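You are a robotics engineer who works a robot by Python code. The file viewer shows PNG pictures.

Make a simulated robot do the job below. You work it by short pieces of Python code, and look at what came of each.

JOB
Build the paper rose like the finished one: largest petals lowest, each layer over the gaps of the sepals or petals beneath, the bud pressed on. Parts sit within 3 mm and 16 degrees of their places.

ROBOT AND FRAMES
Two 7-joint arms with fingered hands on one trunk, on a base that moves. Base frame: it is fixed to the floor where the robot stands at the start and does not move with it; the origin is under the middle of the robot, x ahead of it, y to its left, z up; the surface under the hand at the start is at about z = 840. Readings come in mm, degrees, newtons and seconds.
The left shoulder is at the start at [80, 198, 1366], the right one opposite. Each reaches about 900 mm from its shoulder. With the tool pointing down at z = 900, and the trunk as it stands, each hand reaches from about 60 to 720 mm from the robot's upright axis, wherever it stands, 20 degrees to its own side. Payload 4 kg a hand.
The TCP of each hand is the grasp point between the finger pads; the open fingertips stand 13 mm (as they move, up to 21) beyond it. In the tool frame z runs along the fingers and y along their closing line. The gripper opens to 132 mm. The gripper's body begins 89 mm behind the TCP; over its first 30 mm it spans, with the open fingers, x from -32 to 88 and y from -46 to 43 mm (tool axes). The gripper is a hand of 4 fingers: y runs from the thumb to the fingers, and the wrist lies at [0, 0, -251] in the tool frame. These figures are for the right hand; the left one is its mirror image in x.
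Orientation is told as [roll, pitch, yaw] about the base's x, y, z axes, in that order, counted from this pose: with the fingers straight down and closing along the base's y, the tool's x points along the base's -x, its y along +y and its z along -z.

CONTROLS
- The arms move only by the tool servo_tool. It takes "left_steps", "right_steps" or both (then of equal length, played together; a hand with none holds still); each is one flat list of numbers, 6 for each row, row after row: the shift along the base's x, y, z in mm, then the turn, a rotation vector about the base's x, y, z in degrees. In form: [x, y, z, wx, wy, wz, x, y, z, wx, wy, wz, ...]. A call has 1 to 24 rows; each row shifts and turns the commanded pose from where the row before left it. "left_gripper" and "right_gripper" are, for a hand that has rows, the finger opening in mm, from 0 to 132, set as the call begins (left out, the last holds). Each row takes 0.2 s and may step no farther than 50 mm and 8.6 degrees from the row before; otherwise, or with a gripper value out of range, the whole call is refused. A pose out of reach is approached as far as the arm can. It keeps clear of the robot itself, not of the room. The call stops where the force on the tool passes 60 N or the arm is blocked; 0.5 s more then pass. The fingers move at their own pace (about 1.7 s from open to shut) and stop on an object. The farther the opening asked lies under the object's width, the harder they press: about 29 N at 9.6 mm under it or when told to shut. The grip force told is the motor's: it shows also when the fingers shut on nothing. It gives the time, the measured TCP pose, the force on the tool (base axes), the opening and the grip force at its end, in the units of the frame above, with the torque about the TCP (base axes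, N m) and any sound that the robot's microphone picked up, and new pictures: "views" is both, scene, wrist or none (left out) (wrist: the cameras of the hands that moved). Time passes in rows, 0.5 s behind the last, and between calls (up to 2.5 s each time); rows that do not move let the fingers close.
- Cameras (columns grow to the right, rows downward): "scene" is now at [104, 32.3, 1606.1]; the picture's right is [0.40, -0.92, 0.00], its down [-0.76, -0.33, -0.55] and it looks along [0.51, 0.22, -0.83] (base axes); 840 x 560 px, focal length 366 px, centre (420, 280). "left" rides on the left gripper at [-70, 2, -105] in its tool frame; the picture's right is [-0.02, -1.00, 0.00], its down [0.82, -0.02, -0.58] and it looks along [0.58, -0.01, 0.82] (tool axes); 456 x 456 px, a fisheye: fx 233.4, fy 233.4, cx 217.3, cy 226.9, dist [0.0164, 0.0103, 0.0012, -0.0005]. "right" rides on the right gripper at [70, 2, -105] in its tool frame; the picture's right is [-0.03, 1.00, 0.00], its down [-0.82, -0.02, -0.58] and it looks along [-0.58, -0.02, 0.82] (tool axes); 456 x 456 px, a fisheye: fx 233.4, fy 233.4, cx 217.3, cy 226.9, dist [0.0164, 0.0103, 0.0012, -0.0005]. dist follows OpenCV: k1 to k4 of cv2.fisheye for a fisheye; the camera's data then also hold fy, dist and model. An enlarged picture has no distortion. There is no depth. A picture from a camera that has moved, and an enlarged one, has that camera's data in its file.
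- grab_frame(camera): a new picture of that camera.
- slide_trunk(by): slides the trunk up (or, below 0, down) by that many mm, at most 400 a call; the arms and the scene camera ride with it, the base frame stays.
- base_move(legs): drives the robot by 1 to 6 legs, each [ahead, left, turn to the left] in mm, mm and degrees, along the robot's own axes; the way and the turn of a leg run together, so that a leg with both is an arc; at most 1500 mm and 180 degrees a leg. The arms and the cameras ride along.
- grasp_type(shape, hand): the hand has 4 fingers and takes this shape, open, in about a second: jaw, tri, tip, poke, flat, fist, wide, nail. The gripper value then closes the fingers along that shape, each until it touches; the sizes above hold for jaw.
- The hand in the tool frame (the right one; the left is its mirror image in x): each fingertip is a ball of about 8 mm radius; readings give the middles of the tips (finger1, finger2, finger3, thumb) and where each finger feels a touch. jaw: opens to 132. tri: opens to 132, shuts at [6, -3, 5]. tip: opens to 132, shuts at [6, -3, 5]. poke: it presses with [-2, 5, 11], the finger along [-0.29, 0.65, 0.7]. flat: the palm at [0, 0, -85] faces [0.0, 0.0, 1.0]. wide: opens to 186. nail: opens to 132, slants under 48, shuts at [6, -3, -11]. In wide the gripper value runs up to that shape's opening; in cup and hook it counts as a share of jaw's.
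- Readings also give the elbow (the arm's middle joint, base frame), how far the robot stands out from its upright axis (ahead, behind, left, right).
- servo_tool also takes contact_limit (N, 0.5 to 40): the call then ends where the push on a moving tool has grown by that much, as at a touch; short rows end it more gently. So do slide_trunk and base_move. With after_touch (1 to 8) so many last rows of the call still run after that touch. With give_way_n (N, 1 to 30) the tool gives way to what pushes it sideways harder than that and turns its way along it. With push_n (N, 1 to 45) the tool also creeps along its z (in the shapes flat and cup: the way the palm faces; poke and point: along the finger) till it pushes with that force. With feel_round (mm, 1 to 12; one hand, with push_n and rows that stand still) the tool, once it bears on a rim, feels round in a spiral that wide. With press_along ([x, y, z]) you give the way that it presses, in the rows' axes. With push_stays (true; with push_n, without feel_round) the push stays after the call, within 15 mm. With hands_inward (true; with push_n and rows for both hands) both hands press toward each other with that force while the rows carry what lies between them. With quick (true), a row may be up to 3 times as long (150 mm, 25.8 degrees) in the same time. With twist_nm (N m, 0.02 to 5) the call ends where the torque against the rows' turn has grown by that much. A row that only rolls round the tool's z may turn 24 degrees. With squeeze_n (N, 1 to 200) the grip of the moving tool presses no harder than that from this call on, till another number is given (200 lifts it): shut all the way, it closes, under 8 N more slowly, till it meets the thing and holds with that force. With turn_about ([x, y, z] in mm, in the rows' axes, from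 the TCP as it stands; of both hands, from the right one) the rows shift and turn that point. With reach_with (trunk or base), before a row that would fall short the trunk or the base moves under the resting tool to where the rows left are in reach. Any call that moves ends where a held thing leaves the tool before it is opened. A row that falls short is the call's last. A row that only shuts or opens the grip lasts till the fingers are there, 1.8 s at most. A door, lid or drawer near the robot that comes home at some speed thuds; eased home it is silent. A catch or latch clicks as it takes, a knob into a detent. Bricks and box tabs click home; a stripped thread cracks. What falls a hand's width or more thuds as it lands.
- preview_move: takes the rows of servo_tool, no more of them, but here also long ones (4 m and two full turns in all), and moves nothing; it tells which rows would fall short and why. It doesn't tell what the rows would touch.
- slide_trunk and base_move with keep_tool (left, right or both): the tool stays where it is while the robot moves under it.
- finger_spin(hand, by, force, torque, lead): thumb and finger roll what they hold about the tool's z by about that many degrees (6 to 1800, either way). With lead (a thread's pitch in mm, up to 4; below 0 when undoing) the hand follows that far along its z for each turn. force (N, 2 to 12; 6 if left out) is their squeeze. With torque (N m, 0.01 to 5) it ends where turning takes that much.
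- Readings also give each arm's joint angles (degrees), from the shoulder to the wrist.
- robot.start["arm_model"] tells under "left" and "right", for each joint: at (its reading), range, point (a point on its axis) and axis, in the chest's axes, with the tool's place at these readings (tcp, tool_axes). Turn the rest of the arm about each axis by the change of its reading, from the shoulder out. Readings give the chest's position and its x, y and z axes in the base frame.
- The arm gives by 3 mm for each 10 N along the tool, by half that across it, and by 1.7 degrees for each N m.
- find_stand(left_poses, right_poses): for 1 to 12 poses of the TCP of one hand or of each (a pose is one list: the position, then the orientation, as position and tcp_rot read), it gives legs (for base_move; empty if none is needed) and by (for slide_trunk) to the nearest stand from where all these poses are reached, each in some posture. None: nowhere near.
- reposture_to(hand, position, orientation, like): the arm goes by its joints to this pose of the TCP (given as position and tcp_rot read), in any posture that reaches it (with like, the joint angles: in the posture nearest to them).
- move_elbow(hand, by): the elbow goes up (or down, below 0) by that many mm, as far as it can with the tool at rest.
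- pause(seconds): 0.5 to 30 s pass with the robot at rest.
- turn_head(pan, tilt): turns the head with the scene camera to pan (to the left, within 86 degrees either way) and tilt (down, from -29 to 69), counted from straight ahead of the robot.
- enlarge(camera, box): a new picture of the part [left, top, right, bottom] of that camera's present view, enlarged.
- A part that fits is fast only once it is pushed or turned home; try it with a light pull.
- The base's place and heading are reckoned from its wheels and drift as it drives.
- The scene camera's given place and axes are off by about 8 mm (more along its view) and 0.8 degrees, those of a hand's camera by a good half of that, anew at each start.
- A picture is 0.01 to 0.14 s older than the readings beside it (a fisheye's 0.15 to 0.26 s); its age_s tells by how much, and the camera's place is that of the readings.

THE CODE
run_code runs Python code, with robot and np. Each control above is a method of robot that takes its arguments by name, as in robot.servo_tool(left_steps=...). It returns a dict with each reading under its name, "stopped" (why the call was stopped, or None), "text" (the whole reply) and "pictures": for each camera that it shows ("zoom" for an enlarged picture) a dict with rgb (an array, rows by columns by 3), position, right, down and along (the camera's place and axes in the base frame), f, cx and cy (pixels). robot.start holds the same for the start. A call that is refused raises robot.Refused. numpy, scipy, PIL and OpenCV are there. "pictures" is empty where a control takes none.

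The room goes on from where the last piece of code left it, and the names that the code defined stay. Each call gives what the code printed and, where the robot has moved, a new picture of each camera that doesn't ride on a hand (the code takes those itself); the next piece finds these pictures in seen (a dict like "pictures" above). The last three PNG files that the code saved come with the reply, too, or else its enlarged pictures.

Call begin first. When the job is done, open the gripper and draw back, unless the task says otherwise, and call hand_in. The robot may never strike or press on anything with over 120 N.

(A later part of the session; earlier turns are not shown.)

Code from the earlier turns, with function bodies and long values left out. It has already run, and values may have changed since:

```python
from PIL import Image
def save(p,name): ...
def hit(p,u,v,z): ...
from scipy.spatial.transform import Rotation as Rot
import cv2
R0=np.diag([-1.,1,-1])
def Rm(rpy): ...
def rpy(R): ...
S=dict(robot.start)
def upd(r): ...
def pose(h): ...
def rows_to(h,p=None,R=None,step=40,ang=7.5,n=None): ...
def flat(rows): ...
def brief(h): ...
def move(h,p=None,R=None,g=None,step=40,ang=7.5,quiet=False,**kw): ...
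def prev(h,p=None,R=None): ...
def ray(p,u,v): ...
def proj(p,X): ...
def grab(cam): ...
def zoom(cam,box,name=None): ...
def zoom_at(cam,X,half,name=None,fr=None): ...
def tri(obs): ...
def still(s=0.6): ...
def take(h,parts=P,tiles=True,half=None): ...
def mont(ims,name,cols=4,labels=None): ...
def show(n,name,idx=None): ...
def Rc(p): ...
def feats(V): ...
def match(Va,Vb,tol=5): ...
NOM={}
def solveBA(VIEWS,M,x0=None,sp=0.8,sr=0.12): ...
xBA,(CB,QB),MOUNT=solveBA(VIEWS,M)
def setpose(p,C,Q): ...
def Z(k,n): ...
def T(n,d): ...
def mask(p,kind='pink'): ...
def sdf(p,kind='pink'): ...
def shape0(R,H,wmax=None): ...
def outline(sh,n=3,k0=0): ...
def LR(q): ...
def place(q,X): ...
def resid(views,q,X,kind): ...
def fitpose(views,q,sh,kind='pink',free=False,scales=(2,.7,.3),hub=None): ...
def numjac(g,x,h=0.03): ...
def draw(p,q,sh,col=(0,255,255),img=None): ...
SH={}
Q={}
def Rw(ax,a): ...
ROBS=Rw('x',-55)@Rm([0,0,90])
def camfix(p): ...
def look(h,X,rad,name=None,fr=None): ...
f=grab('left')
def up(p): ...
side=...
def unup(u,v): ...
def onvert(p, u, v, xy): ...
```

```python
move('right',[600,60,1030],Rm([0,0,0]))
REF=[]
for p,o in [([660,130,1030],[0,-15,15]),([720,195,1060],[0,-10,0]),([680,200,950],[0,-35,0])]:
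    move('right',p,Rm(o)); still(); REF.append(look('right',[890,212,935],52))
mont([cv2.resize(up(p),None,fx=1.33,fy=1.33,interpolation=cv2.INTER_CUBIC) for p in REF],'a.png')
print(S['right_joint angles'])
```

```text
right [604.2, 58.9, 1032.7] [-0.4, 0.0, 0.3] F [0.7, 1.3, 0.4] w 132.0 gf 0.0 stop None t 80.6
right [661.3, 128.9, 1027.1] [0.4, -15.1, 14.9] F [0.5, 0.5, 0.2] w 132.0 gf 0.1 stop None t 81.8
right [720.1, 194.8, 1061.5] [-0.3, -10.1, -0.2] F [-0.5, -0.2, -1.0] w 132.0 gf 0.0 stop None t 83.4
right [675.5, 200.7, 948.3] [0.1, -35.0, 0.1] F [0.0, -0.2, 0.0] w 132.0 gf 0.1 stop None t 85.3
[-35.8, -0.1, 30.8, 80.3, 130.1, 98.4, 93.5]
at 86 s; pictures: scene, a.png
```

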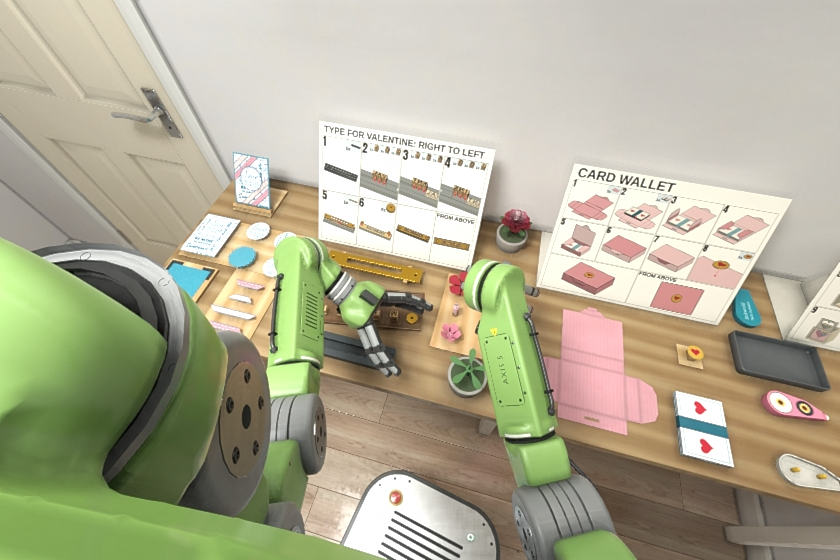

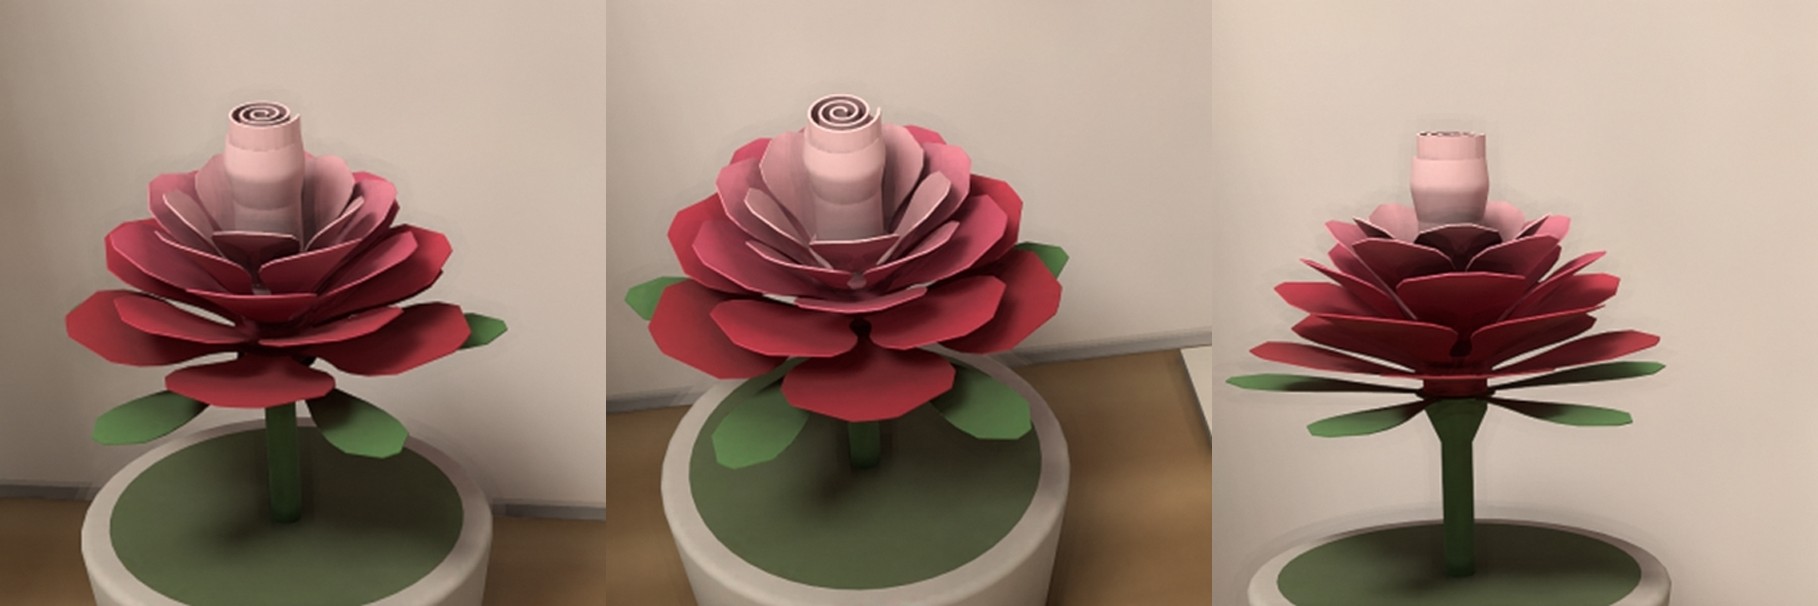

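```python
def mu(u,v): return 456-((u%606)+.5)/1.33,456-(v+.5)/1.33
top=tri([(REF[0],*mu(261,114)),(REF[1],*mu(840,111)),(REF[2],*mu(1451,134))]); print('ref bud top',top)
print('ref sepal tip R',tri([(REF[0],*mu(507,327)),(REF[1],*mu(1069,257)),(REF[2],*mu(1665,367))]))
print('ref front L1 tip',tri([(REF[0],*mu(244,407)),(REF[1],*mu(869,421)),(REF[2],*mu(1452,379))]))
xy=top[0][:2]
for nm,(u,v) in dict(top=(1451,134),hubbotL=(1424,393),hubbotR=(1487,394)).items(): print(nm,onvert(REF[2],*mu(u,v),xy))
print('side',[onvert(side['ref'],*unup(u,v),xy) for u,v in [(1560,583),(1580,718)]])
print('board corners',T('L3',{0:(94,171),1:(524,149),2:(1024,69),4:(306,515),5:(588,613),6:(1043,708),9:(779,952),10:(1068,976)}),T('L4',{0:(388,82),1:(841,80),3:(1713,243),5:(852,642)}))
move('right',[650,215,990],Rm([0,0,0]))
move('right',[650,222,950],Rm([0,0,95]),g=14)
move('right',[650,222,885],Rm([0,0,95]),g=14)
still(); brief('right'); print(S['right_fingertips'])
```

```text
ref bud top (array([906.47, 223.64, 964.69]), array([0.54, 0.47, 0.22]))
ref sepal tip R (array([925.27, 183.12, 918.33]), array([0.54, 0.63, 0.35]))
ref front L1 tip (array([871.37, 219.98, 926.35]), array([1.51, 1.2 , 2.51]))
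top [906.48 223.45 964.57]
hubbotL [906.   229.86 917.23]
hubbotR [906.71 217.98 916.8 ]
side [array([907.09, 224.44, 966.22]), array([903.93, 220.43, 919.04])]
board corners (array([565.44, 113.51, 845.84]), array([0.27, 0.23, 0.41, 0.23, 0.07, 0.31, 0.48, 0.39])) (array([534.81, 301.52, 846.2 ]), array([0.19, 0.1 , 0.13, 0.23]))
right [649.9, 215.0, 988.8] [-0.1, -0.3, -0.1] F [-0.8, -0.4, -0.5] w 132.0 gf 0.0 stop None t 87.4
right [650.6, 221.0, 952.0] [0.0, 0.2, 95.3] F [0.2, 0.3, -0.1] w 15.3 gf 0.1 stop None t 90.5
right [649.4, 220.1, 885.1] [0.0, -0.2, 94.8] F [-0.3, -0.3, 0.1] w 15.3 gf 0.1 stop None t 92.0
right [649.4, 220.0, 885.0] [0.0, -0.2, 94.8] F [-0.3, -0.5, 0.4] w 15.3 gf 0.1 stop None t 92.6
[[18.4, 14.5, 5.2], [-17.9, 15.3, 4.5], [-18.0, -15.3, 5.8], [18.3, -15.1, 5.2]]
at 93 s; pictures: scene
```

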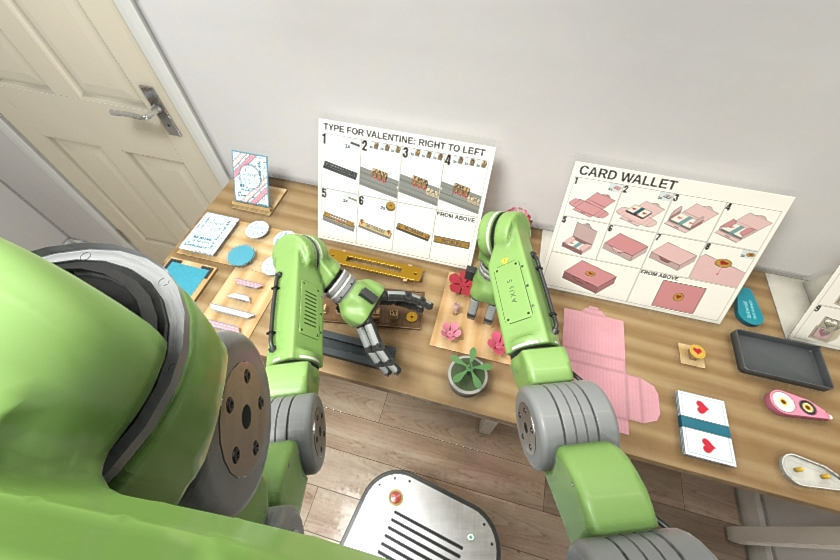

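```python
move('right',[640,220,866],Rm([0,0,98]))
still(); brief('right'); f=grab('right'); save(f,'a.png')
r=upd(robot.servo_tool(right_steps=[0,0,-0.7,0,0,0]*20,contact_limit=2)); brief('right')
r=still(1); print(r['text'])
FT=look('left',[640,220,860],45,'b.png'); Image.fromarray(up(FT)).save('b.png')
move('right',pose('right')[0]+[0,0,30])
```

```text
right [640.7, 219.6, 866.0] [0.0, 0.3, 97.9] F [0.0, 0.2, 0.2] w 15.3 gf 0.0 stop None t 93.1
right [640.9, 219.7, 866.1] [0.0, 0.3, 97.8] F [0.4, 0.2, 0.8] w 15.3 gf 0.0 stop None t 93.7
right [640.2, 221.6, 859.8] [0.0, 0.3, 97.8] F [0.6, 0.6, 0.0] w 15.3 gf 0.0 stop stopped in row 12 (right hand): the force on the tool changed by as much as was asked; the commanded pose now lies on the row's line, as far along as the tool got t 96.6
t: 97.6
left_position: [491.2, 332.2, 946.2]
left_tcp_rot: [0.2, 55.2, 90.2]
left_ft_force: [-0.4, -0.2, 0.2]
left_mean force: [0.11, -0.06, -0.18]
left_moment: [0.01, -0.03, -0.02]
left_grip_width: 132.0
left_grip_force: 0.0
left_shape: jaw
left_fingertips: [[-17.6, 74.0, 5.8], [17.9, 73.6, 4.8], [17.6, -74.2, 4.5], [-18.4, -74.3, 6.5]]
left_joint angles: [31.7, -32.2, 71.4, 52.6, 121.1, -159.4, -128.2]
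left_elbow: [232.0, 375.5, 1115.4]
right_position: [640.1, 221.6, 859.9]
right_tcp_rot: [0.0, 0.3, 97.8]
right_ft_force: [0.1, 0.0, 0.6]
right_mean force: [0.21, -0.03, -0.11]
right_moment: [-0.01, 0.01, -0.02]
right_grip_width: 15.3
right_grip_force: 0.1
right_shape: jaw
right_fingertips: [[18.4, 14.5, 5.2], [-17.9, 15.3, 4.5], [-18.0, -15.3, 5.8], [18.3, -15.1, 5.2]]
right_joint angles: [-30.6, 19.5, 32.7, 40.2, 142.6, 113.0, -14.0]
right_elbow: [375.4, 65.1, 1132.0]
trunk travel left (down, up): [-777.0, 63.0]
robot x, y, heading: [112.4, 152.8, 0.5]
stands out: [589.0, 275.0, 440.0, 289.0]
chest position: [116.1, 155.0, 1368.4]
chest axes: [[1.0, 0.0038, -0.002], [-0.0038, 1.0, -0.001], [0.002, 0.001, 1.0]]
head pan, tilt: [23.5, 56.2]
right [639.7, 222.7, 888.5] [-0.1, 0.3, 97.8] F [-0.4, 0.8, -0.2] w 15.3 gf 0.2 stop None t 98.3
at 98 s; pictures: scene, a.png, b.png
```

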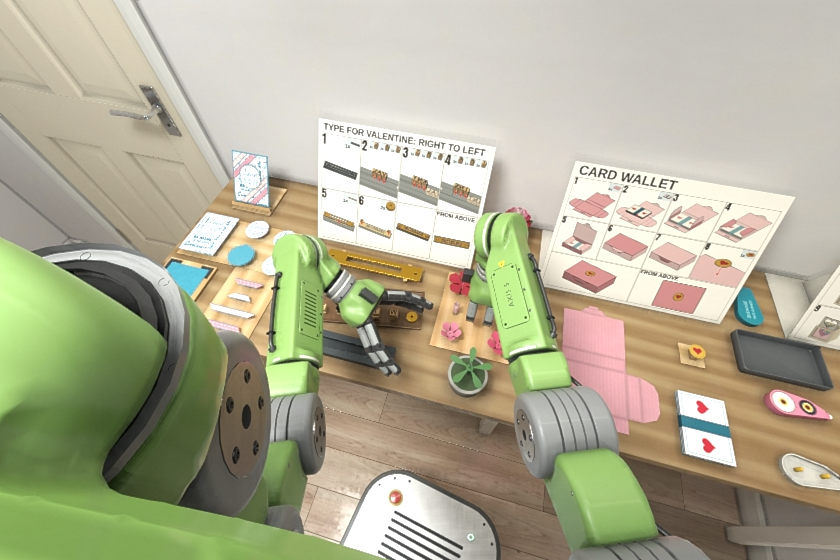

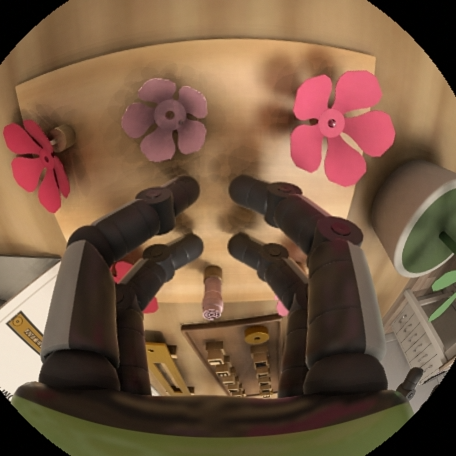

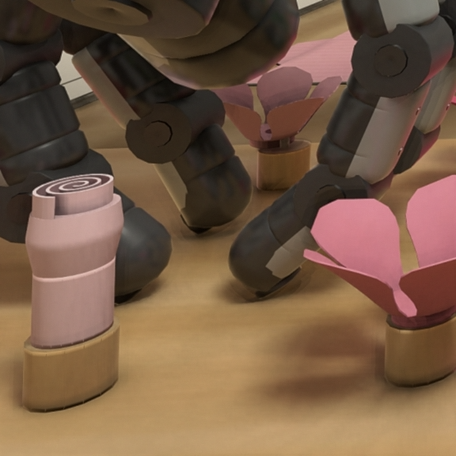

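```python
def surf(sh,nr=6,nw=15):
    r=np.hypot(sh[:,0],sh[:,1]); ph=np.arctan2(sh[:,1],sh[:,0]); t=np.linspace(0,len(sh)-1,(len(sh)-1)*nr+1)
    E=np.stack([np.interp(t,np.arange(len(sh)),sh[:,i]) for i in range(3)],1)
    r=np.hypot(E[:,0],E[:,1]); ph=np.arctan2(E[:,1],E[:,0]); s=np.linspace(-1,1,nw)
    Pn=np.stack([r[:,None]*np.cos(ph[:,None]*s),r[:,None]*np.sin(ph[:,None]*s),E[:,2:3]+0*s],2).reshape(-1,3)
    return np.vstack([Rw('z',72*k)@Pn.T for k in range(5)]).reshape(5,3,-1).transpose(0,2,1).reshape(-1,3)
SURF={n:surf(SH[n]) for n in SH}
def contacts(n,rel,zb,xo=0):
    # layer frame turned so that a petal lies at 'rel' deg from closing axis; balls at x=+-18+xo, height zb; returns y of ball at touch, normal
    X=SURF[n]@Rw('z',90+rel).T; out=[]
    for sy in(1,-1):
        for sx in(1,-1):
            d2=64-(X[:,0]-sx*18-xo)**2-(X[:,2]-zb)**2; ok=d2>0
            if not ok.any(): out.append((np.nan,None,None)); continue
            y=sy*X[ok,1]+np.sqrt(d2[ok]); k=y.argmax(); c=np.array([sx*18+xo,sy*y[k],zb])
            out.append((sy*y[k],((X[ok][k]-c)/8).round(2),X[ok][k].round(1)))
    return out
for n,zs in dict(L1=[5.5],L2=[10],L3=[12,13.5],L4=[13,14.5],L5=[12,13.5]).items():
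    for zb in zs:
        for rel in (0,18):
            print(n,zb,rel,[(round(float(a),1),list(map(float,b))) for a,b,c in contacts(n,rel,zb)])
print('poster corner',T('L1',{0:(175,361),5:(582,841),6:(1227,795),1:(632,311)}))
for p,o in [([710,288,872],24.6),([710,288,872],-11.4),([492,198,975],-8.7),([492,198,975],63.3)]:
    prev('right',p,Rm([0,0,o]))
```

```text
L1 5.5 0 [(38.3, [-0.5, -0.86, 0.05]), (38.3, [0.5, -0.86, 0.05]), (-41.1, [-0.08, 0.99, 0.14]), (-41.1, [0.08, 0.99, 0.14])]
L1 5.5 18 [(37.7, [-0.1, -0.99, 0.05]), (42.6, [0.39, -0.91, 0.16]), (-37.7, [-0.1, 0.99, 0.05]), (-42.6, [0.39, 0.91, 0.16])]
L2 10 0 [(33.0, [-0.74, -0.67, 0.05]), (33.0, [0.74, -0.67, 0.05]), (-36.6, [-0.13, 0.97, 0.21]), (-36.6, [0.13, 0.97, 0.21])]
L2 10 18 [(33.5, [-0.34, -0.94, 0.05]), (36.9, [0.58, -0.79, 0.21]), (-33.5, [-0.34, 0.94, 0.05]), (-36.9, [0.58, 0.79, 0.21])]
L3 12 0 [(26.2, [-0.92, -0.34, 0.17]), (26.2, [0.92, -0.34, 0.17]), (-31.1, [-0.45, 0.81, 0.38]), (-31.1, [0.45, 0.81, 0.38])]
L3 12 18 [(28.7, [-0.47, -0.85, 0.21]), (30.0, [0.7, -0.63, 0.34]), (-28.7, [-0.47, 0.85, 0.21]), (-30.0, [0.7, 0.63, 0.34])]
L3 13.5 0 [(26.6, [-0.92, -0.38, -0.01]), (26.6, [0.92, -0.38, -0.01]), (-31.6, [-0.45, 0.87, 0.19]), (-31.6, [0.45, 0.87, 0.19])]
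L3 13.5 18 [(28.9, [-0.3, -0.95, 0.06]), (30.6, [0.7, -0.7, 0.16]), (-28.9, [-0.3, 0.95, 0.06]), (-30.6, [0.7, 0.7, 0.16])]
L4 13 0 [(21.9, [-0.26, -0.95, 0.16]), (21.9, [0.26, -0.95, 0.16]), (-25.1, [-0.52, 0.76, 0.38]), (-25.1, [0.52, 0.76, 0.38])]
L4 13 18 [(23.8, [-0.48, -0.84, 0.27]), (23.5, [0.67, -0.71, 0.23]), (-23.8, [-0.48, 0.84, 0.27]), (-23.5, [0.67, 0.71, 0.23])]
L4 14.5 0 [(22.0, [-0.26, -0.97, -0.03]), (22.0, [0.26, -0.97, -0.03]), (-25.7, [-0.56, 0.81, 0.19]), (-25.7, [0.56, 0.81, 0.19])]
L4 14.5 18 [(24.1, [-0.48, -0.87, 0.08]), (23.8, [0.77, -0.64, 0.08]), (-24.1, [-0.48, 0.87, 0.08]), (-23.8, [0.77, 0.64, 0.08])]
L5 12 0 [(17.2, [-0.65, -0.74, 0.14]), (17.2, [0.65, -0.74, 0.14]), (-18.6, [-0.72, 0.61, 0.33]), (-18.6, [0.72, 0.61, 0.33])]
L5 12 18 [(18.4, [-0.53, -0.78, 0.33]), (16.8, [0.85, -0.51, 0.14]), (-18.4, [-0.53, 0.78, 0.33]), (-16.8, [0.85, 0.51, 0.14])]
L5 13.5 0 [(17.2, [-0.65, -0.75, -0.05]), (17.2, [0.65, -0.75, -0.05]), (-19.1, [-0.72, 0.67, 0.14]), (-19.1, [0.72, 0.67, 0.14])]
L5 13.5 18 [(18.9, [-0.53, -0.83, 0.14]), (17.0, [0.85, -0.53, -0.05]), (-18.9, [-0.53, 0.83, 0.14]), (-17.0, [0.85, 0.53, -0.05])]
poster corner (array([767.55, 288.77, 847.17]), array([0.64, 0.47, 0.53, 0.93]))
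right hand would fall short: row 11, 12 (row 11: the arm is stretched; short by 3.0 mm and 2.0 degrees; the last pose is in reach with the trunk moved by -50.0 mm; with reach_with the robot looks for a place from which the rows are in reach)
right fingertips at the last pose, as now bent (base frame): [[688.0, 293.0, 867.0], [721.0, 308.0, 867.0], [733.0, 281.0, 867.0], [701.0, 266.0, 867.0]]
right hand would fall short: row 12 (row 12: the arm is stretched; short by 10.0 mm and 10.0 degrees; the last pose is in reach with the trunk moved by -50.0 mm; with reach_with the robot looks for a place from which the rows are in reach)
right fingertips at the last pose, as now bent (base frame): [[696.0, 305.0, 867.0], [731.0, 298.0, 867.0], [725.0, 269.0, 867.0], [690.0, 276.0, 867.0]]
every row is in reach
right fingertips at the last pose, as now bent (base frame): [[477.0, 214.0, 970.0], [512.0, 209.0, 970.0], [508.0, 179.0, 970.0], [472.0, 185.0, 970.0]]
every row is in reach
right fingertips at the last pose, as now bent (base frame): [[471.0, 188.0, 970.0], [487.0, 220.0, 970.0], [514.0, 206.0, 970.0], [498.0, 174.0, 970.0]]
at 98 s; pictures: scene
```

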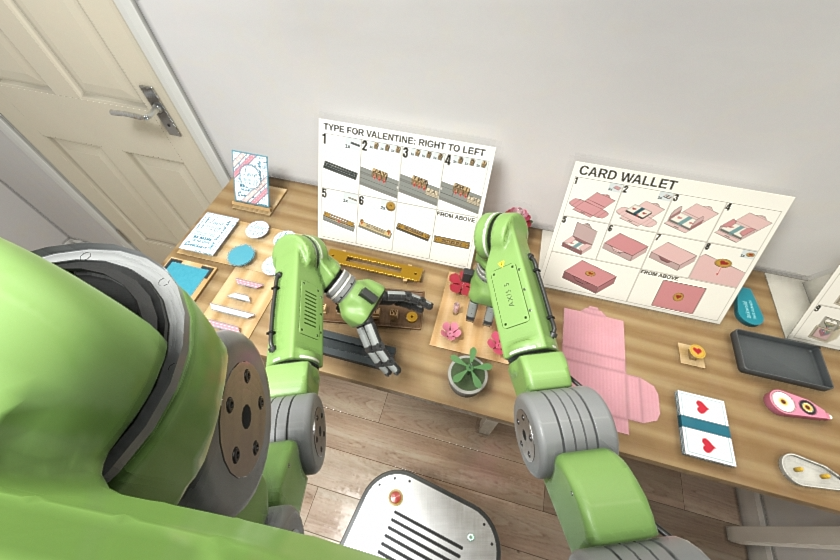

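```python
move('right',[645,225,935],Rm([0,0,98]))
move('right',[660,240,935],Rm([0,0,24.6]))
ROBS2=Rw('z',20)@ROBS
POBS=np.array([492,198,940.])-125*np.array([np.sin(np.radians(20)),-np.cos(np.radians(20)),0])
prev('left',POBS,ROBS2)
move('left',POBS,ROBS2); print(S['left_joint angles'])
r=upd(robot.slide_trunk(by=-50,keep_tool='both')); print(r['text'])
for p,o in [([710,288,872],24.6),([492,198,975],-8.7),([492,198,975],63.3),([750,195,865],0)]:
    prev('right',p,Rm([0,0,o]))
```

```text
right [644.6, 223.8, 935.5] [0.2, -0.1, 98.3] F [-0.9, -0.9, -0.3] w 15.3 gf 0.1 stop None t 99.7
right [661.4, 241.6, 933.9] [-0.2, -0.4, 24.2] F [0.0, -0.4, -0.4] w 15.3 gf 0.0 stop None t 102.2
left hand would fall short: row 9 (row 9: the arm would meet the robot's body; short by 4.0 mm and 2.0 degrees; another posture of the arm reaches the last pose; with reach_with the robot looks for a place from which the rows are in reach)
left fingertips at the last pose, as now bent (base frame): [[379.0, 294.0, 922.0], [385.0, 275.0, 952.0], [524.0, 325.0, 952.0], [518.0, 344.0, 922.0]]
left [469.6, 322.2, 943.0] [0.4, 55.2, 100.2] F [-0.3, 0.9, -0.4] w 132.0 gf 0.0 stop None t 103.5
[35.5, -42.1, 66.9, 68.6, 114.0, -148.7, -131.8]
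t: 103.9
left_position: [471.9, 323.1, 942.3]
left_tcp_rot: [0.5, 55.2, 100.3]
left_ft_force: [-1.1, 0.0, -0.2]
left_moment: [0.0, 0.01, 0.01]
left_grip_width: 132.0
left_grip_force: 0.1
left_shape: jaw
left_fingertips: [[-17.6, 74.0, 5.8], [17.9, 73.6, 4.8], [17.6, -74.2, 4.5], [-18.4, -74.3, 6.5]]
left_joint angles: [35.5, -42.1, 66.9, 68.5, 114.0, -148.7, -131.7]
left_elbow: [185.1, 347.6, 1101.8]
left hand out of reach, approached as far as the arm can: row 1
right_position: [661.3, 241.7, 933.9]
right_tcp_rot: [-0.1, -0.3, 24.4]
right_ft_force: [0.6, 0.0, -1.1]
right_moment: [-0.03, 0.04, 0.01]
right_grip_width: 15.3
right_grip_force: 0.1
right_shape: jaw
right_fingertips: [[18.4, 14.5, 5.2], [-17.9, 15.3, 4.5], [-18.0, -15.3, 5.8], [18.3, -15.1, 5.2]]
right_joint angles: [-31.2, 27.8, 28.2, 46.7, 133.9, 128.4, 51.1]
right_elbow: [397.4, 79.3, 1154.2]
trunk travel left (down, up): [-777.0, 63.0]
robot x, y, heading: [112.4, 152.8, 0.5]
stands out: [597.0, 275.0, 425.0, 289.0]
chest position: [116.3, 154.8, 1366.9]
chest axes: [[1.0, 0.0038, -0.0021], [-0.0038, 1.0, -0.0011], [0.0021, 0.0012, 1.0]]
head pan, tilt: [23.5, 56.2]
right hand would fall short: row 11, 12 (row 11: the arm is stretched; short by 5.0 mm and 0.0 degrees; the last pose is in reach with the trunk moved by -50.0 mm; with reach_with the robot looks for a place from which the rows are in reach)
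right fingertips at the last pose, as now bent (base frame): [[688.0, 294.0, 867.0], [720.0, 309.0, 867.0], [733.0, 281.0, 867.0], [700.0, 266.0, 867.0]]
every row is in reach
right fingertips at the last pose, as now bent (base frame): [[476.0, 215.0, 970.0], [512.0, 210.0, 970.0], [507.0, 180.0, 970.0], [472.0, 185.0, 970.0]]
every row is in reach
right fingertips at the last pose, as now bent (base frame): [[470.0, 188.0, 970.0], [487.0, 220.0, 970.0], [513.0, 207.0, 970.0], [497.0, 175.0, 970.0]]
right hand would fall short: row 12 (row 12: the arm is stretched; short by 8.0 mm and 1.0 degrees; the last pose is in reach with the trunk moved by -50.0 mm; with reach_with the robot looks for a place from which the rows are in reach)
right fingertips at the last pose, as now bent (base frame): [[732.0, 209.0, 861.0], [768.0, 209.0, 861.0], [768.0, 179.0, 861.0], [732.0, 179.0, 861.0]]
at 104 s; pictures: scene
```

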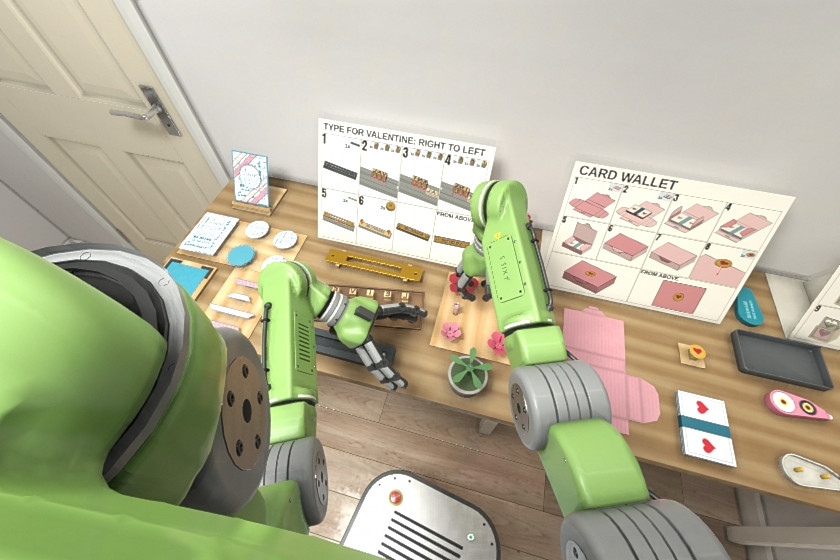

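```python
RB=Rw('z',30)@ROBS
prev('left',[560,400,930],RB)
move('left',[560,400,930],RB); print(S['left_joint angles'])
r=upd(robot.slide_trunk(by=-50,keep_tool='both')); print(r['text'])
for p,o in [([710,288,872],24.6),([492,198,975],-8.7),([492,198,975],63.3),([750,195,865],0)]:
    prev('right',p,Rm([0,0,o]))
```

```text
every row is in reach
left fingertips at the last pose, as now bent (base frame): [[492.0, 367.0, 912.0], [502.0, 349.0, 942.0], [630.0, 424.0, 943.0], [620.0, 441.0, 913.0]]
left [558.3, 400.5, 929.4] [-0.3, 54.8, 119.8] F [-0.4, 0.2, -0.2] w 132.0 gf 0.0 stop None t 105.1
[40.8, -26.3, 55.0, 66.1, 100.1, -127.0, -137.6]
t: 106.8
left_position: [559.1, 402.0, 929.8]
left_tcp_rot: [-0.3, 54.7, 119.8]
left_ft_force: [-0.3, -0.7, -1.1]
left_moment: [0.0, -0.03, -0.03]
left_grip_width: 132.0
left_grip_force: 0.0
left_shape: jaw
left_fingertips: [[-17.6, 74.0, 5.8], [17.9, 73.6, 4.8], [17.6, -74.2, 4.5], [-18.4, -74.3, 6.5]]
left_joint angles: [40.8, -26.4, 55.7, 72.5, 105.8, -133.7, -127.3]
left_elbow: [224.7, 373.2, 1049.1]
right_position: [661.1, 242.1, 933.7]
right_tcp_rot: [-0.1, -0.3, 24.4]
right_ft_force: [0.2, 0.0, 0.2]
right_moment: [0.02, 0.0, -0.03]
right_grip_width: 15.3
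right_grip_force: 0.1
right_shape: jaw
right_fingertips: [[18.4, 14.5, 5.2], [-17.9, 15.3, 4.5], [-18.0, -15.3, 5.8], [18.3, -15.1, 5.2]]
right_joint angles: [-31.3, 28.0, 31.8, 48.2, 127.5, 137.8, 44.7]
right_elbow: [400.5, 81.7, 1129.7]
trunk travel left (down, up): [-727.0, 113.0]
robot x, y, heading: [112.4, 152.8, 0.5]
stands out: [601.0, 275.0, 475.0, 289.0]
chest position: [115.9, 156.0, 1328.0]
chest axes: [[1.0, 0.0038, -0.0021], [-0.0038, 1.0, -0.0013], [0.0021, 0.0013, 1.0]]
head pan, tilt: [23.5, 56.2]
every row is in reach
right fingertips at the last pose, as now bent (base frame): [[688.0, 292.0, 869.0], [720.0, 308.0, 868.0], [733.0, 280.0, 868.0], [700.0, 265.0, 868.0]]
every row is in reach
right fingertips at the last pose, as now bent (base frame): [[476.0, 214.0, 970.0], [512.0, 208.0, 970.0], [507.0, 179.0, 970.0], [472.0, 184.0, 970.0]]
every row is in reach
right fingertips at the last pose, as now bent (base frame): [[470.0, 187.0, 970.0], [487.0, 219.0, 970.0], [513.0, 206.0, 970.0], [497.0, 174.0, 970.0]]
every row is in reach
right fingertips at the last pose, as now bent (base frame): [[732.0, 209.0, 861.0], [768.0, 209.0, 861.0], [768.0, 179.0, 861.0], [732.0, 179.0, 861.0]]
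at 107 s; pictures: scene
```

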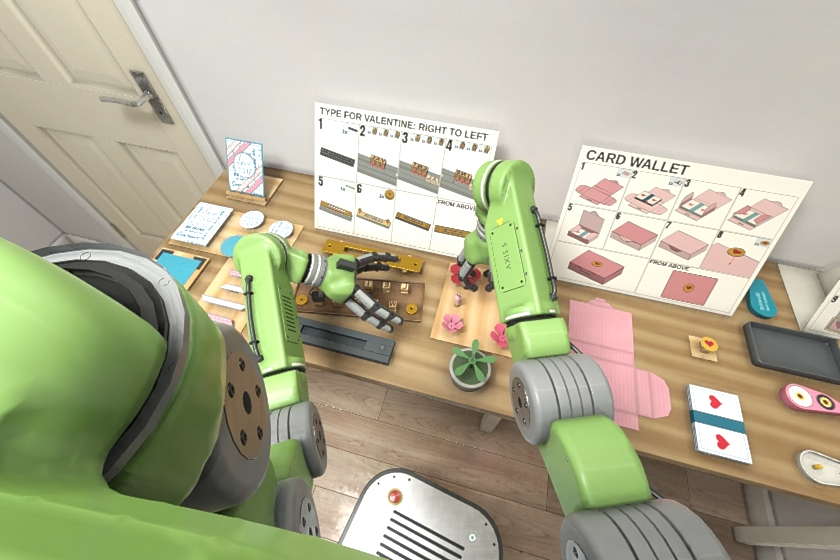

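```python
def q_from(p,R):
    z=R[:,2]; ax=np.cross([0,0,1],z); s=np.linalg.norm(ax); w=ax/s*np.arctan2(s,z[2]) if s>1e-9 else np.zeros(3)
    Rz=Rot.from_rotvec(w).as_matrix().T@R
    return np.array([*p,*np.degrees(w[:2]),np.degrees(np.arctan2(Rz[1,0],Rz[0,0]))])
ZB=dict(L1=5.5,L2=10,L3=13,L4=14,L5=13)
def grasp_pose(n,q,psi_near,rel0=0):
    # returns TCP pose and contact opening
    cands=[]
    for k in range(-20,20):
        psi=q[5]-90-rel0+36*k; cands.append((abs(psi-psi_near),psi,k))
    _,psi,k=min(cands); rel=rel0-36*k
    c=contacts(n,rel,ZB[n]); yp=(c[0][0]+c[1][0])/2; ym=(c[2][0]+c[3][0])/2
    Rt=Rot.from_rotvec([q[3],q[4],0],degrees=True).as_matrix()
    R=Rt@Rm([0,0,psi]); p=q[:3]+R@np.array([0,(yp+ym)/2,-(ZB[n]+5)])
    return p,R,yp-ym-16,psi
def seeR(n,q,rad=None,name='a.png',scales=(2,.7,.3),extra=[]):
    still(); f=grab('right'); rad=rad or np.hypot(*SH[n][-1,:2])*1.3+3
    p=look('right',place(q,np.array([[0,0,SH[n][-1,2]/2]]))[0],rad,None,f)
    q2,_,st=fitpose([p]+extra,q,SH[n],scales=scales)
    pt,Rt=p['tcpm']; inhand=q_from(R0@Rt.T@(q2[:3]-pt),R0@Rt.T@LR(q2))
    print(n,'world',q2.round(2),st,'| in hand',inhand.round(2),'| tcp',pt.round(2),rpy(Rt).round(2))
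    p['over']=draw(p,q2,SH[n]); p['full']=f['rgb']
    return q2,p
def shift(h,d=(0,0,0),w=(0,0,0),n=None,g=None,quiet=False,**kw):
    d=np.array(d,float); w=np.array(w,float)
    n=n or max(1,int(np.ceil(np.linalg.norm(d)/30)),int(np.ceil(np.linalg.norm(w)/7)))
    a={h+'_steps':flat([list(d/n)+list(w/n)]*n)}
    if g is not None: a[h+'_gripper']=float(g)
    r=upd(robot.servo_tool(**a,**kw))
    if not quiet: brief(h)
    return r
def rv(Ra,Rb): return Rot.from_matrix(Ra@Rb.T).as_rotvec(degrees=True)
gp,gR,gw,psi=grasp_pose('L1',Q['L1'],24); print(gp,rpy(gR),gw)
move('right',gp+[0,0,55],gR,g=gw+16)
move('right',gp+[0,0,22],gR,step=10)
q1,p=seeR('L1',Q['L1'])
pl=look('left',Q['L1'][:3]+[0,0,12],60)
mont([p['full'],p['over'],up(pl)],'a.png')
```

```text
[709.14439069 289.34528986 871.7269779 ] [ 0.01150856 -0.26197524 24.57911539] 63.37805149042609
right [707.6, 288.2, 927.9] [-0.1, 0.1, 25.0] F [0.3, -0.1, -0.1] w 77.4 gf 0.1 stop None t 107.8
right [711.7, 288.0, 892.5] [0.1, -0.2, 24.4] F [-0.4, 0.0, -0.6] w 77.9 gf 0.1 stop None t 109.1
L1 world [708.84 287.68 861.65   0.05  -0.12   6.6 ] (np.float64(0.075), np.float64(1.0)) | in hand [ -3.11   0.26 -30.89  -0.06   0.12 -17.82] | tcp [711.67 288.64 892.55] [ 0.06 -0.25 24.41]
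at 110 s; pictures: scene, a.png
```

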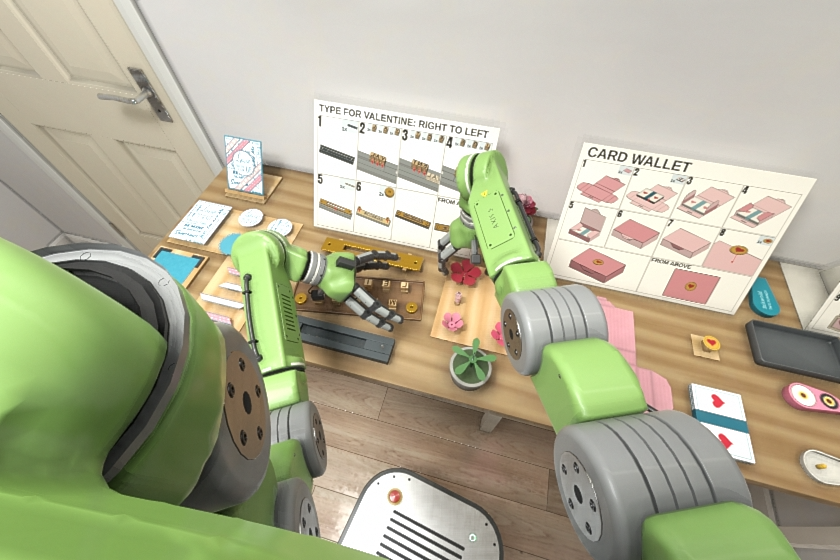

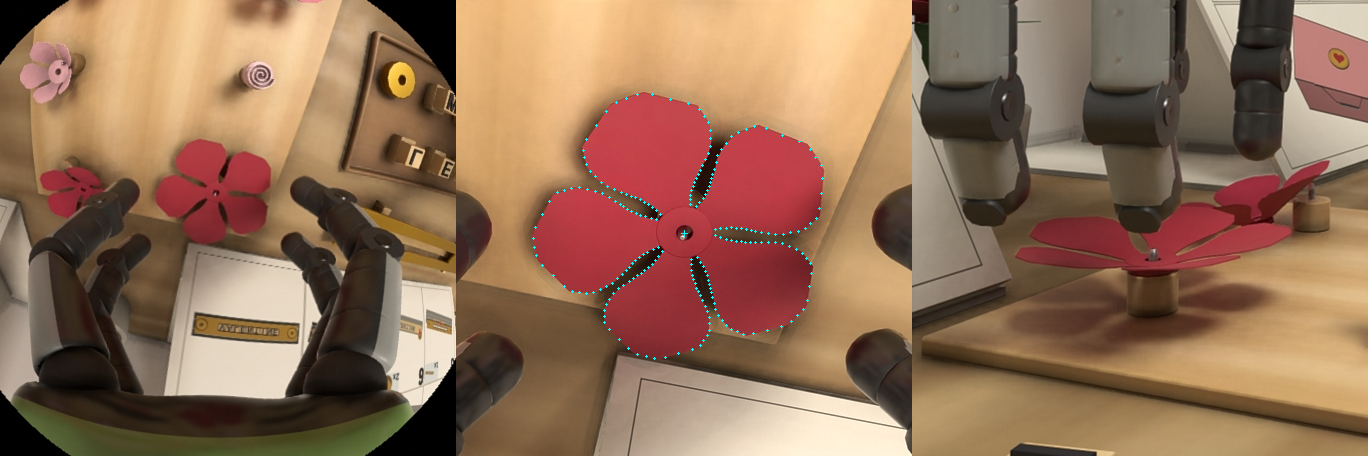

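```python
def goto_grasp(n,q,psi,p,dz=0,step=6,rel0=0):
    gp,gR,gw,_=grasp_pose(n,q,psi,rel0); pt,Rt=p['tcpm']
    d=gp-gR[:,2]*dz-pt; w=rv(gR,Rt); print('delta',d.round(2),w.round(2))
    return shift('right',d,w,n=max(1,int(np.ceil(np.linalg.norm(d)/step)),int(np.ceil(np.linalg.norm(w)/4))))
goto_grasp('L1',q1,24,p,dz=12)
q1,p=seeR('L1',q1)
goto_grasp('L1',q1,24,p,dz=0,step=3)
q1,p=seeR('L1',q1)
pl=look('left',Q['L1'][:3]+[0,0,8],55)
mont([p['full'],p['over'],up(pl)],'a.png'); print(S['right_fingertips'])
```

```text
delta [-3.45  0.27 -8.41] [-0.1   0.08  0.18]
right [708.0, 288.9, 884.0] [0.1, -0.2, 24.4] F [-0.5, -0.1, -0.2] w 77.9 gf 0.1 stop None t 110.6
L1 world [709.15 287.64 862.25   0.11   0.01   6.58] (np.float64(0.059), np.float64(0.99)) | in hand [  0.1   -1.28 -21.94   0.04   0.24 -17.78] | tcp [708.44 288.7  884.19] [ 0.06 -0.28 24.36]
delta [  0.13   0.18 -11.43] [-0.06  0.24  0.22]
right [708.0, 288.9, 872.6] [0.1, -0.3, 24.4] F [-0.1, -0.4, 0.0] w 77.9 gf 0.1 stop None t 112.5
L1 world [708.87 288.11 862.66   0.24  -0.1    6.67] (np.float64(0.063), np.float64(0.99)) | in hand [ -0.01  -1.44 -10.36   0.06   0.16 -17.76] | tcp [708.23 289.38 873.02] [ 0.12 -0.35 24.43]
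[[17.8, 47.1, 5.2], [-17.8, 46.8, 6.0], [-18.4, -47.6, 5.4], [18.3, -46.8, 5.3]]
at 113 s; pictures: scene, a.png
```

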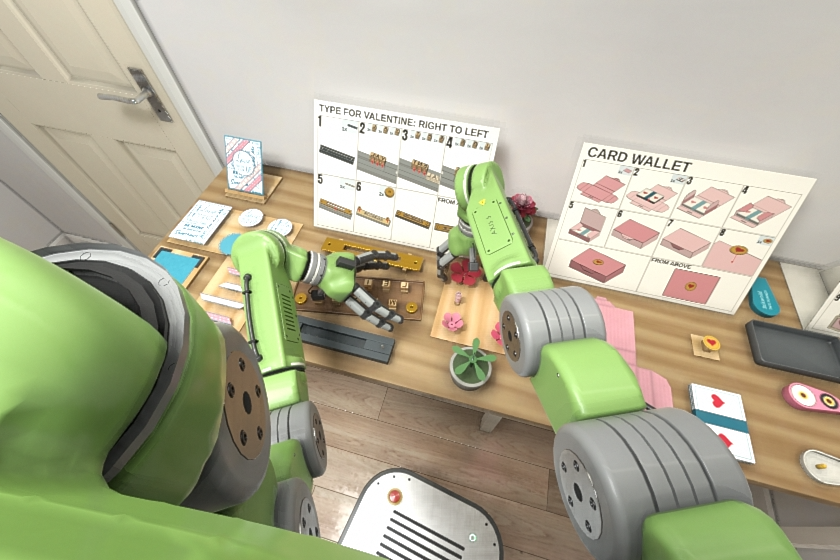

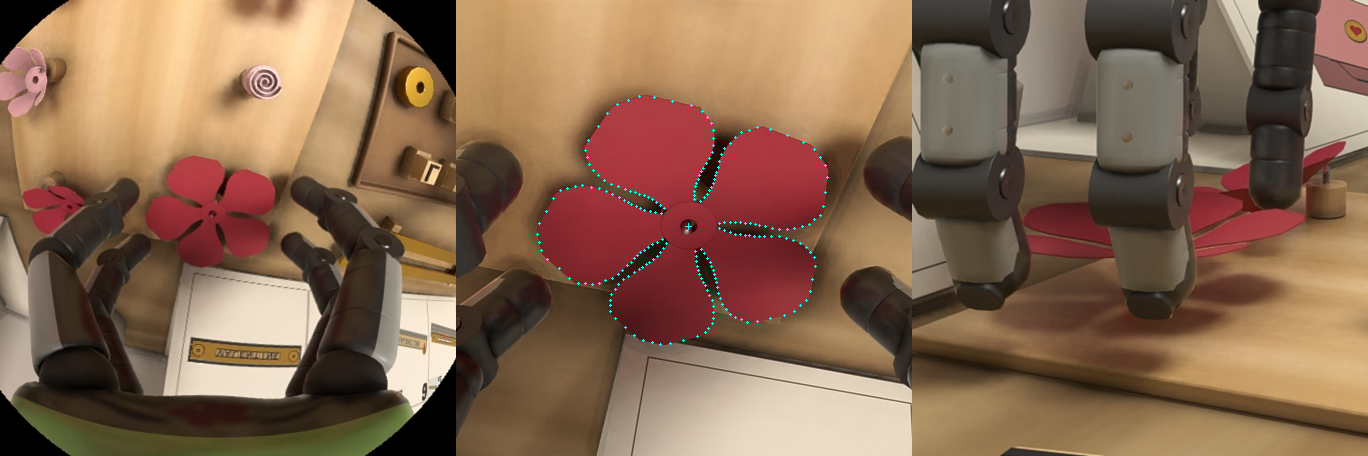

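```python
def balls(p,img=None,h='right',tips=None):
    im=p['rgb'].copy() if img is None else img
    pt,Rt=p['tcpm'] if p['cam']==h else pose(h)
    for t in (tips or S[h+'_fingertips']):
        c=pt+Rt@np.array(t); d=c-p['position']; d/=np.linalg.norm(d); a=np.cross(d,[0,0,1.]); a/=np.linalg.norm(a); b=np.cross(d,a)
        th=np.linspace(0,2*np.pi,28,endpoint=False)
        for u,v in proj(p,c+8*(np.outer(np.cos(th),a)+np.outer(np.sin(th),b))): cv2.circle(im,(int(u),int(v)),1,(255,255,0),-1)
    return im
def hold(n=5,**kw):
    return upd(robot.servo_tool(right_steps=[0.]*6*n,**kw))
r=hold(3,right_gripper=70,squeeze_n=3); brief('right')
r=hold(12,right_gripper=45,squeeze_n=3); print(r['text'])
q1,p=seeR('L1',q1,rad=60)
pl=look('left',Q['L1'][:3]+[0,0,8],55)
mont([p['full'],balls(p,p['over']),up(pl)],'a.png'); print(S['right_fingertips'])
```

```text
right [708.1, 288.9, 872.5] [0.1, -0.3, 24.4] F [0.4, -0.3, -0.2] w 69.7 gf 0.2 stop None t 114.0
t: 117.0
left_position: [558.6, 401.0, 929.4]
left_tcp_rot: [-0.3, 54.7, 119.8]
left_ft_force: [0.1, 0.2, 0.6]
left_mean force: [-0.1, 0.04, 0.11]
left_moment: [0.03, 0.0, 0.04]
left_grip_width: 132.0
left_grip_force: 0.1
left_shape: jaw
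left_fingertips: [[-17.6, 74.0, 5.8], [17.9, 73.6, 4.8], [17.6, -74.2, 4.5], [-18.4, -74.3, 6.5]]
left_joint angles: [40.7, -26.5, 55.9, 73.5, 106.7, -134.7, -125.6]
left_elbow: [221.4, 376.7, 1043.7]
right_position: [706.4, 289.9, 873.4]
right_tcp_rot: [0.1, -0.3, 24.4]
right_ft_force: [-0.5, 2.2, 1.5]
right_mean force: [-0.9, 1.95, 1.48]
right_moment: [0.05, -0.01, 0.01]
right_grip_width: 53.7
right_grip_force: 2.8
right_shape: jaw
right_fingertips: [[18.5, 34.9, 4.8], [-17.0, 35.0, 5.7], [-17.8, -33.1, 4.9], [17.8, -34.2, 4.3]]
right_touch: [[17.9, 28.3, 5.2], [-18.9, 28.6, 6.3], [-15.4, -30.2, 11.1], -]
right_joint angles: [-32.7, 58.4, -0.2, 29.2, 146.9, 105.2, 65.3]
right_elbow: [449.6, 123.2, 1176.2]
right joints allow a turn about the tool's z of: [100.0, -240.0]
trunk travel left (down, up): [-730.0, 110.0]
robot x, y, heading: [112.3, 152.8, 0.5]
stands out: [648.0, 275.0, 475.0, 289.0]
chest position: [115.9, 155.6, 1323.3]
chest axes: [[1.0, 0.0038, -0.0019], [-0.0038, 1.0, -0.0018], [0.0019, 0.0018, 1.0]]
head pan, tilt: [23.5, 56.2]
L1 world [708.47 286.12 862.46   3.79   2.87   5.83] (np.float64(0.078), np.float64(0.89)) | in hand [ -0.2   -4.09 -11.28   4.53   1.35 -18.54] | tcp [706.92 289.89 873.75] [ 0.1  -0.29 24.36]
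[[18.5, 34.9, 4.8], [-17.0, 35.0, 5.7], [-17.8, -33.1, 4.9], [17.8, -34.2, 4.3]]
at 118 s; pictures: scene, a.png
```

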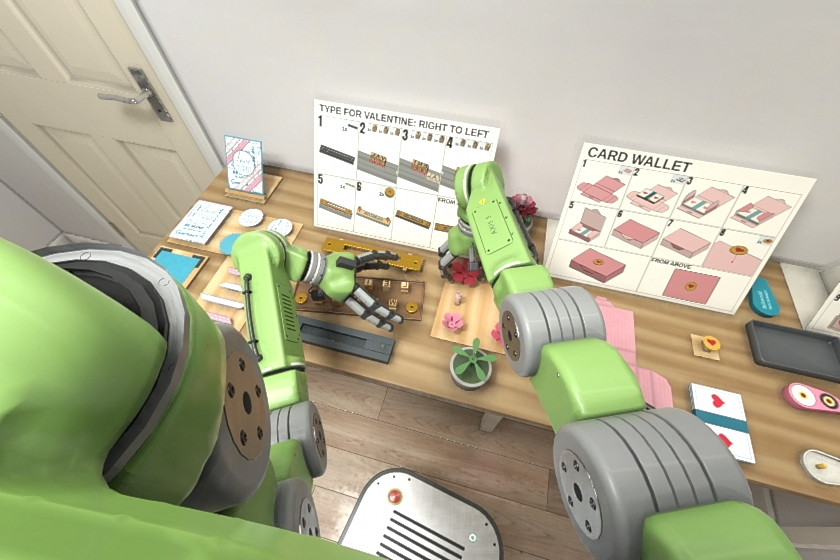

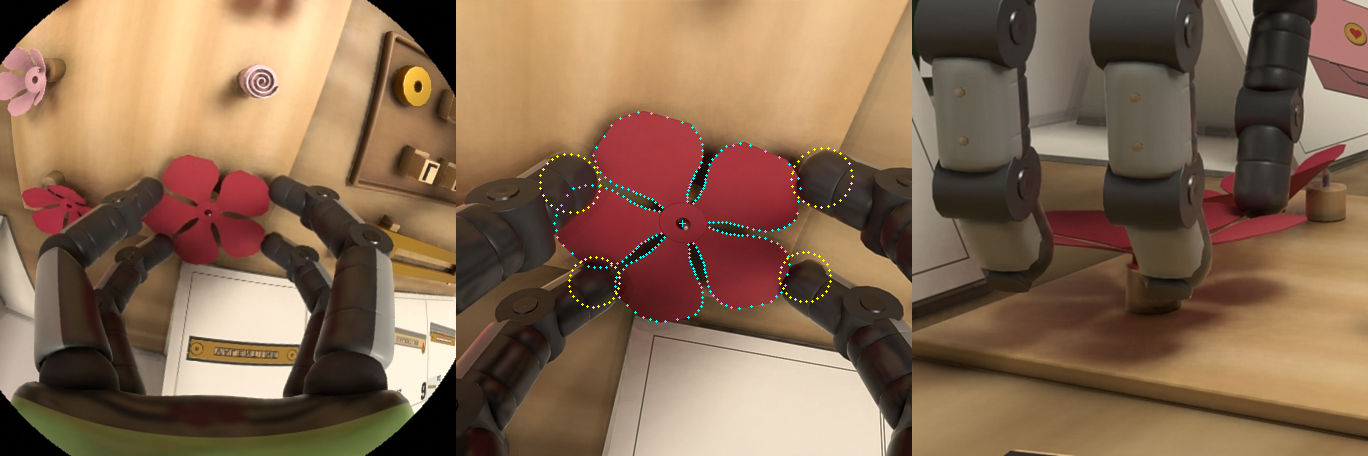

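```python
r=hold(6,right_gripper=80); brief('right')
q1,p=seeR('L1',Q['L1'],rad=60)
a=balls(p,p['over'])
shift('right',[0,0,60],n=4)
XV=[]
def xview(h,names):
    still(); f=grab(h); d={}
    for n in names:
        u,v=proj(f,Q[n][:3])[0]
        if np.hypot(u-217,v-227)<175 and v<370:
            d[n]=look(h,Q[n][:3]+[0,0,5],np.hypot(*SH[n][-1,:2])*1.3+5,None,f)
    XV.append(d); print(h,list(d)); return d
xview('left',['L3','L4','L5','L2','pin'])
for pp,o in [([660,215,960],[0,25,0]),([620,200,950],[35,0,60]),([620,110,930],[45,0,0])]:
    prev('right',pp,Rm(o))
mont([a],'a.png')
```

```text
right [707.8, 289.3, 872.7] [0.1, -0.3, 24.4] F [-0.1, -0.5, -0.2] w 79.2 gf 0.0 stop None t 119.6
L1 world [708.65 286.95 862.19   0.09  -0.     5.71] (np.float64(0.062), np.float64(0.98)) | in hand [ -0.21  -2.74 -10.42   0.02   0.22 -18.72] | tcp [707.67 289.5  872.61] [ 0.05 -0.26 24.42]
right [707.9, 289.2, 932.5] [0.1, 0.0, 24.3] F [-0.4, 1.3, 0.0] w 79.2 gf 0.1 stop None t 121.5
left ['L3', 'L4', 'L5', 'L2', 'pin']
every row is in reach
right fingertips at the last pose, as now bent (base frame): [[641.0, 263.0, 964.0], [673.0, 263.0, 949.0], [673.0, 167.0, 948.0], [641.0, 167.0, 964.0]]
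every row is in reach
right fingertips at the last pose, as now bent (base frame): [[574.0, 206.0, 975.0], [592.0, 237.0, 975.0], [660.0, 199.0, 919.0], [642.0, 167.0, 920.0]]
right hand would fall short: row 11, 12 (row 11: joint 5 at its end (1 is at the shoulder); short by 17.0 mm and 4.0 degrees; another posture of the arm reaches the last pose; with reach_with the robot looks for a place from which the rows are in reach)
right fingertips at the last pose, as now bent (base frame): [[601.0, 148.0, 962.0], [637.0, 148.0, 962.0], [638.0, 81.0, 893.0], [602.0, 80.0, 894.0]]
at 122 s; pictures: scene, a.png
```

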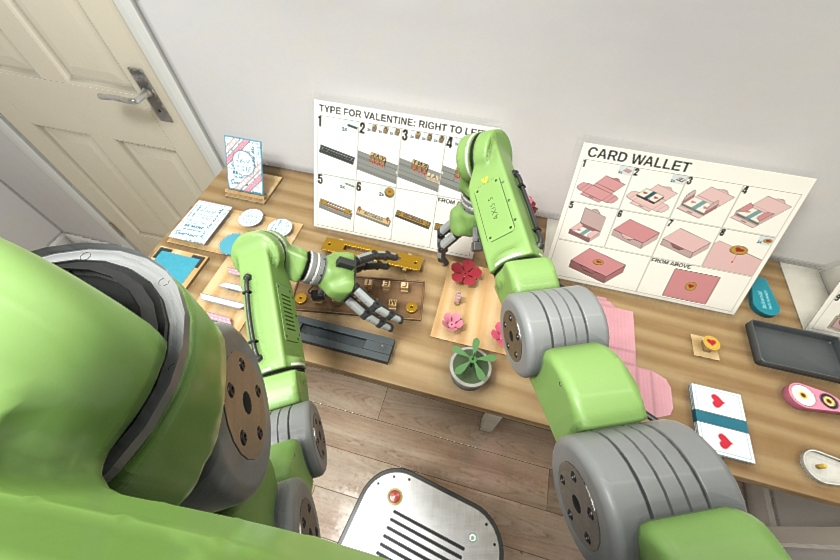

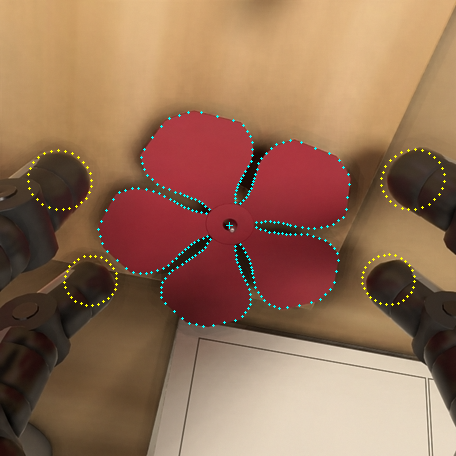

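```python
def safe(h,p,R,**kw):
    r=robot.preview_move(**{h+'_steps':flat(rows_to(h,p,R,n=12))})
    if 'every row is in reach' not in r['text']:
        print('SKIP',p,r['text'].split('\n')[0][:230]); return None
    return move(h,p,R,**kw)
names=['L3','L4','L5','L2','pin','L1']
for pp,o in [([650,215,965],[0,28,0]),([630,190,975],[30,0,0]),([630,190,975],[-30,0,0]),([650,200,985],[0,-25,0]),([630,180,975],[0,-30,70]),([630,200,965],[0,25,90])]:
    if safe('right',pp,Rm(o),g=120): xview('right',names)
```

```text
right [652.7, 215.0, 966.0] [0.3, 27.9, 0.4] F [0.4, 0.0, -0.5] w 120.2 gf 0.0 stop None t 123.6
right ['L3', 'L4', 'L5', 'L2', 'L1']
right [625.6, 189.3, 975.7] [29.9, -0.1, 0.0] F [-0.3, -0.4, 0.3] w 120.2 gf 0.0 stop None t 125.9
right ['L3', 'L4', 'L5', 'L2', 'L1']
right [632.3, 189.6, 974.9] [-29.9, -0.2, -0.2] F [0.0, -0.2, -0.5] w 120.2 gf 0.1 stop None t 128.7
right ['L3', 'L5', 'L2', 'L1']
right [648.6, 198.2, 986.6] [-0.4, -24.8, 0.1] F [-0.3, 0.6, 0.0] w 120.2 gf 0.0 stop None t 131.1
right ['L5', 'L2', 'L1']
right [630.1, 179.2, 974.8] [0.3, -30.5, 70.0] F [-0.3, 0.0, -0.2] w 120.2 gf 0.1 stop None t 134.2
right ['L3', 'L4', 'L5', 'L2', 'L1']
right [628.4, 202.0, 965.9] [0.3, 25.2, 90.0] F [0.2, -0.5, -0.5] w 120.2 gf 0.0 stop None t 136.9
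right ['L3', 'L4', 'L5', 'L2', 'pin', 'L1']
at 137 s; pictures: scene, 485_zoom.png, 486_zoom.png, 487_zoom.png
```

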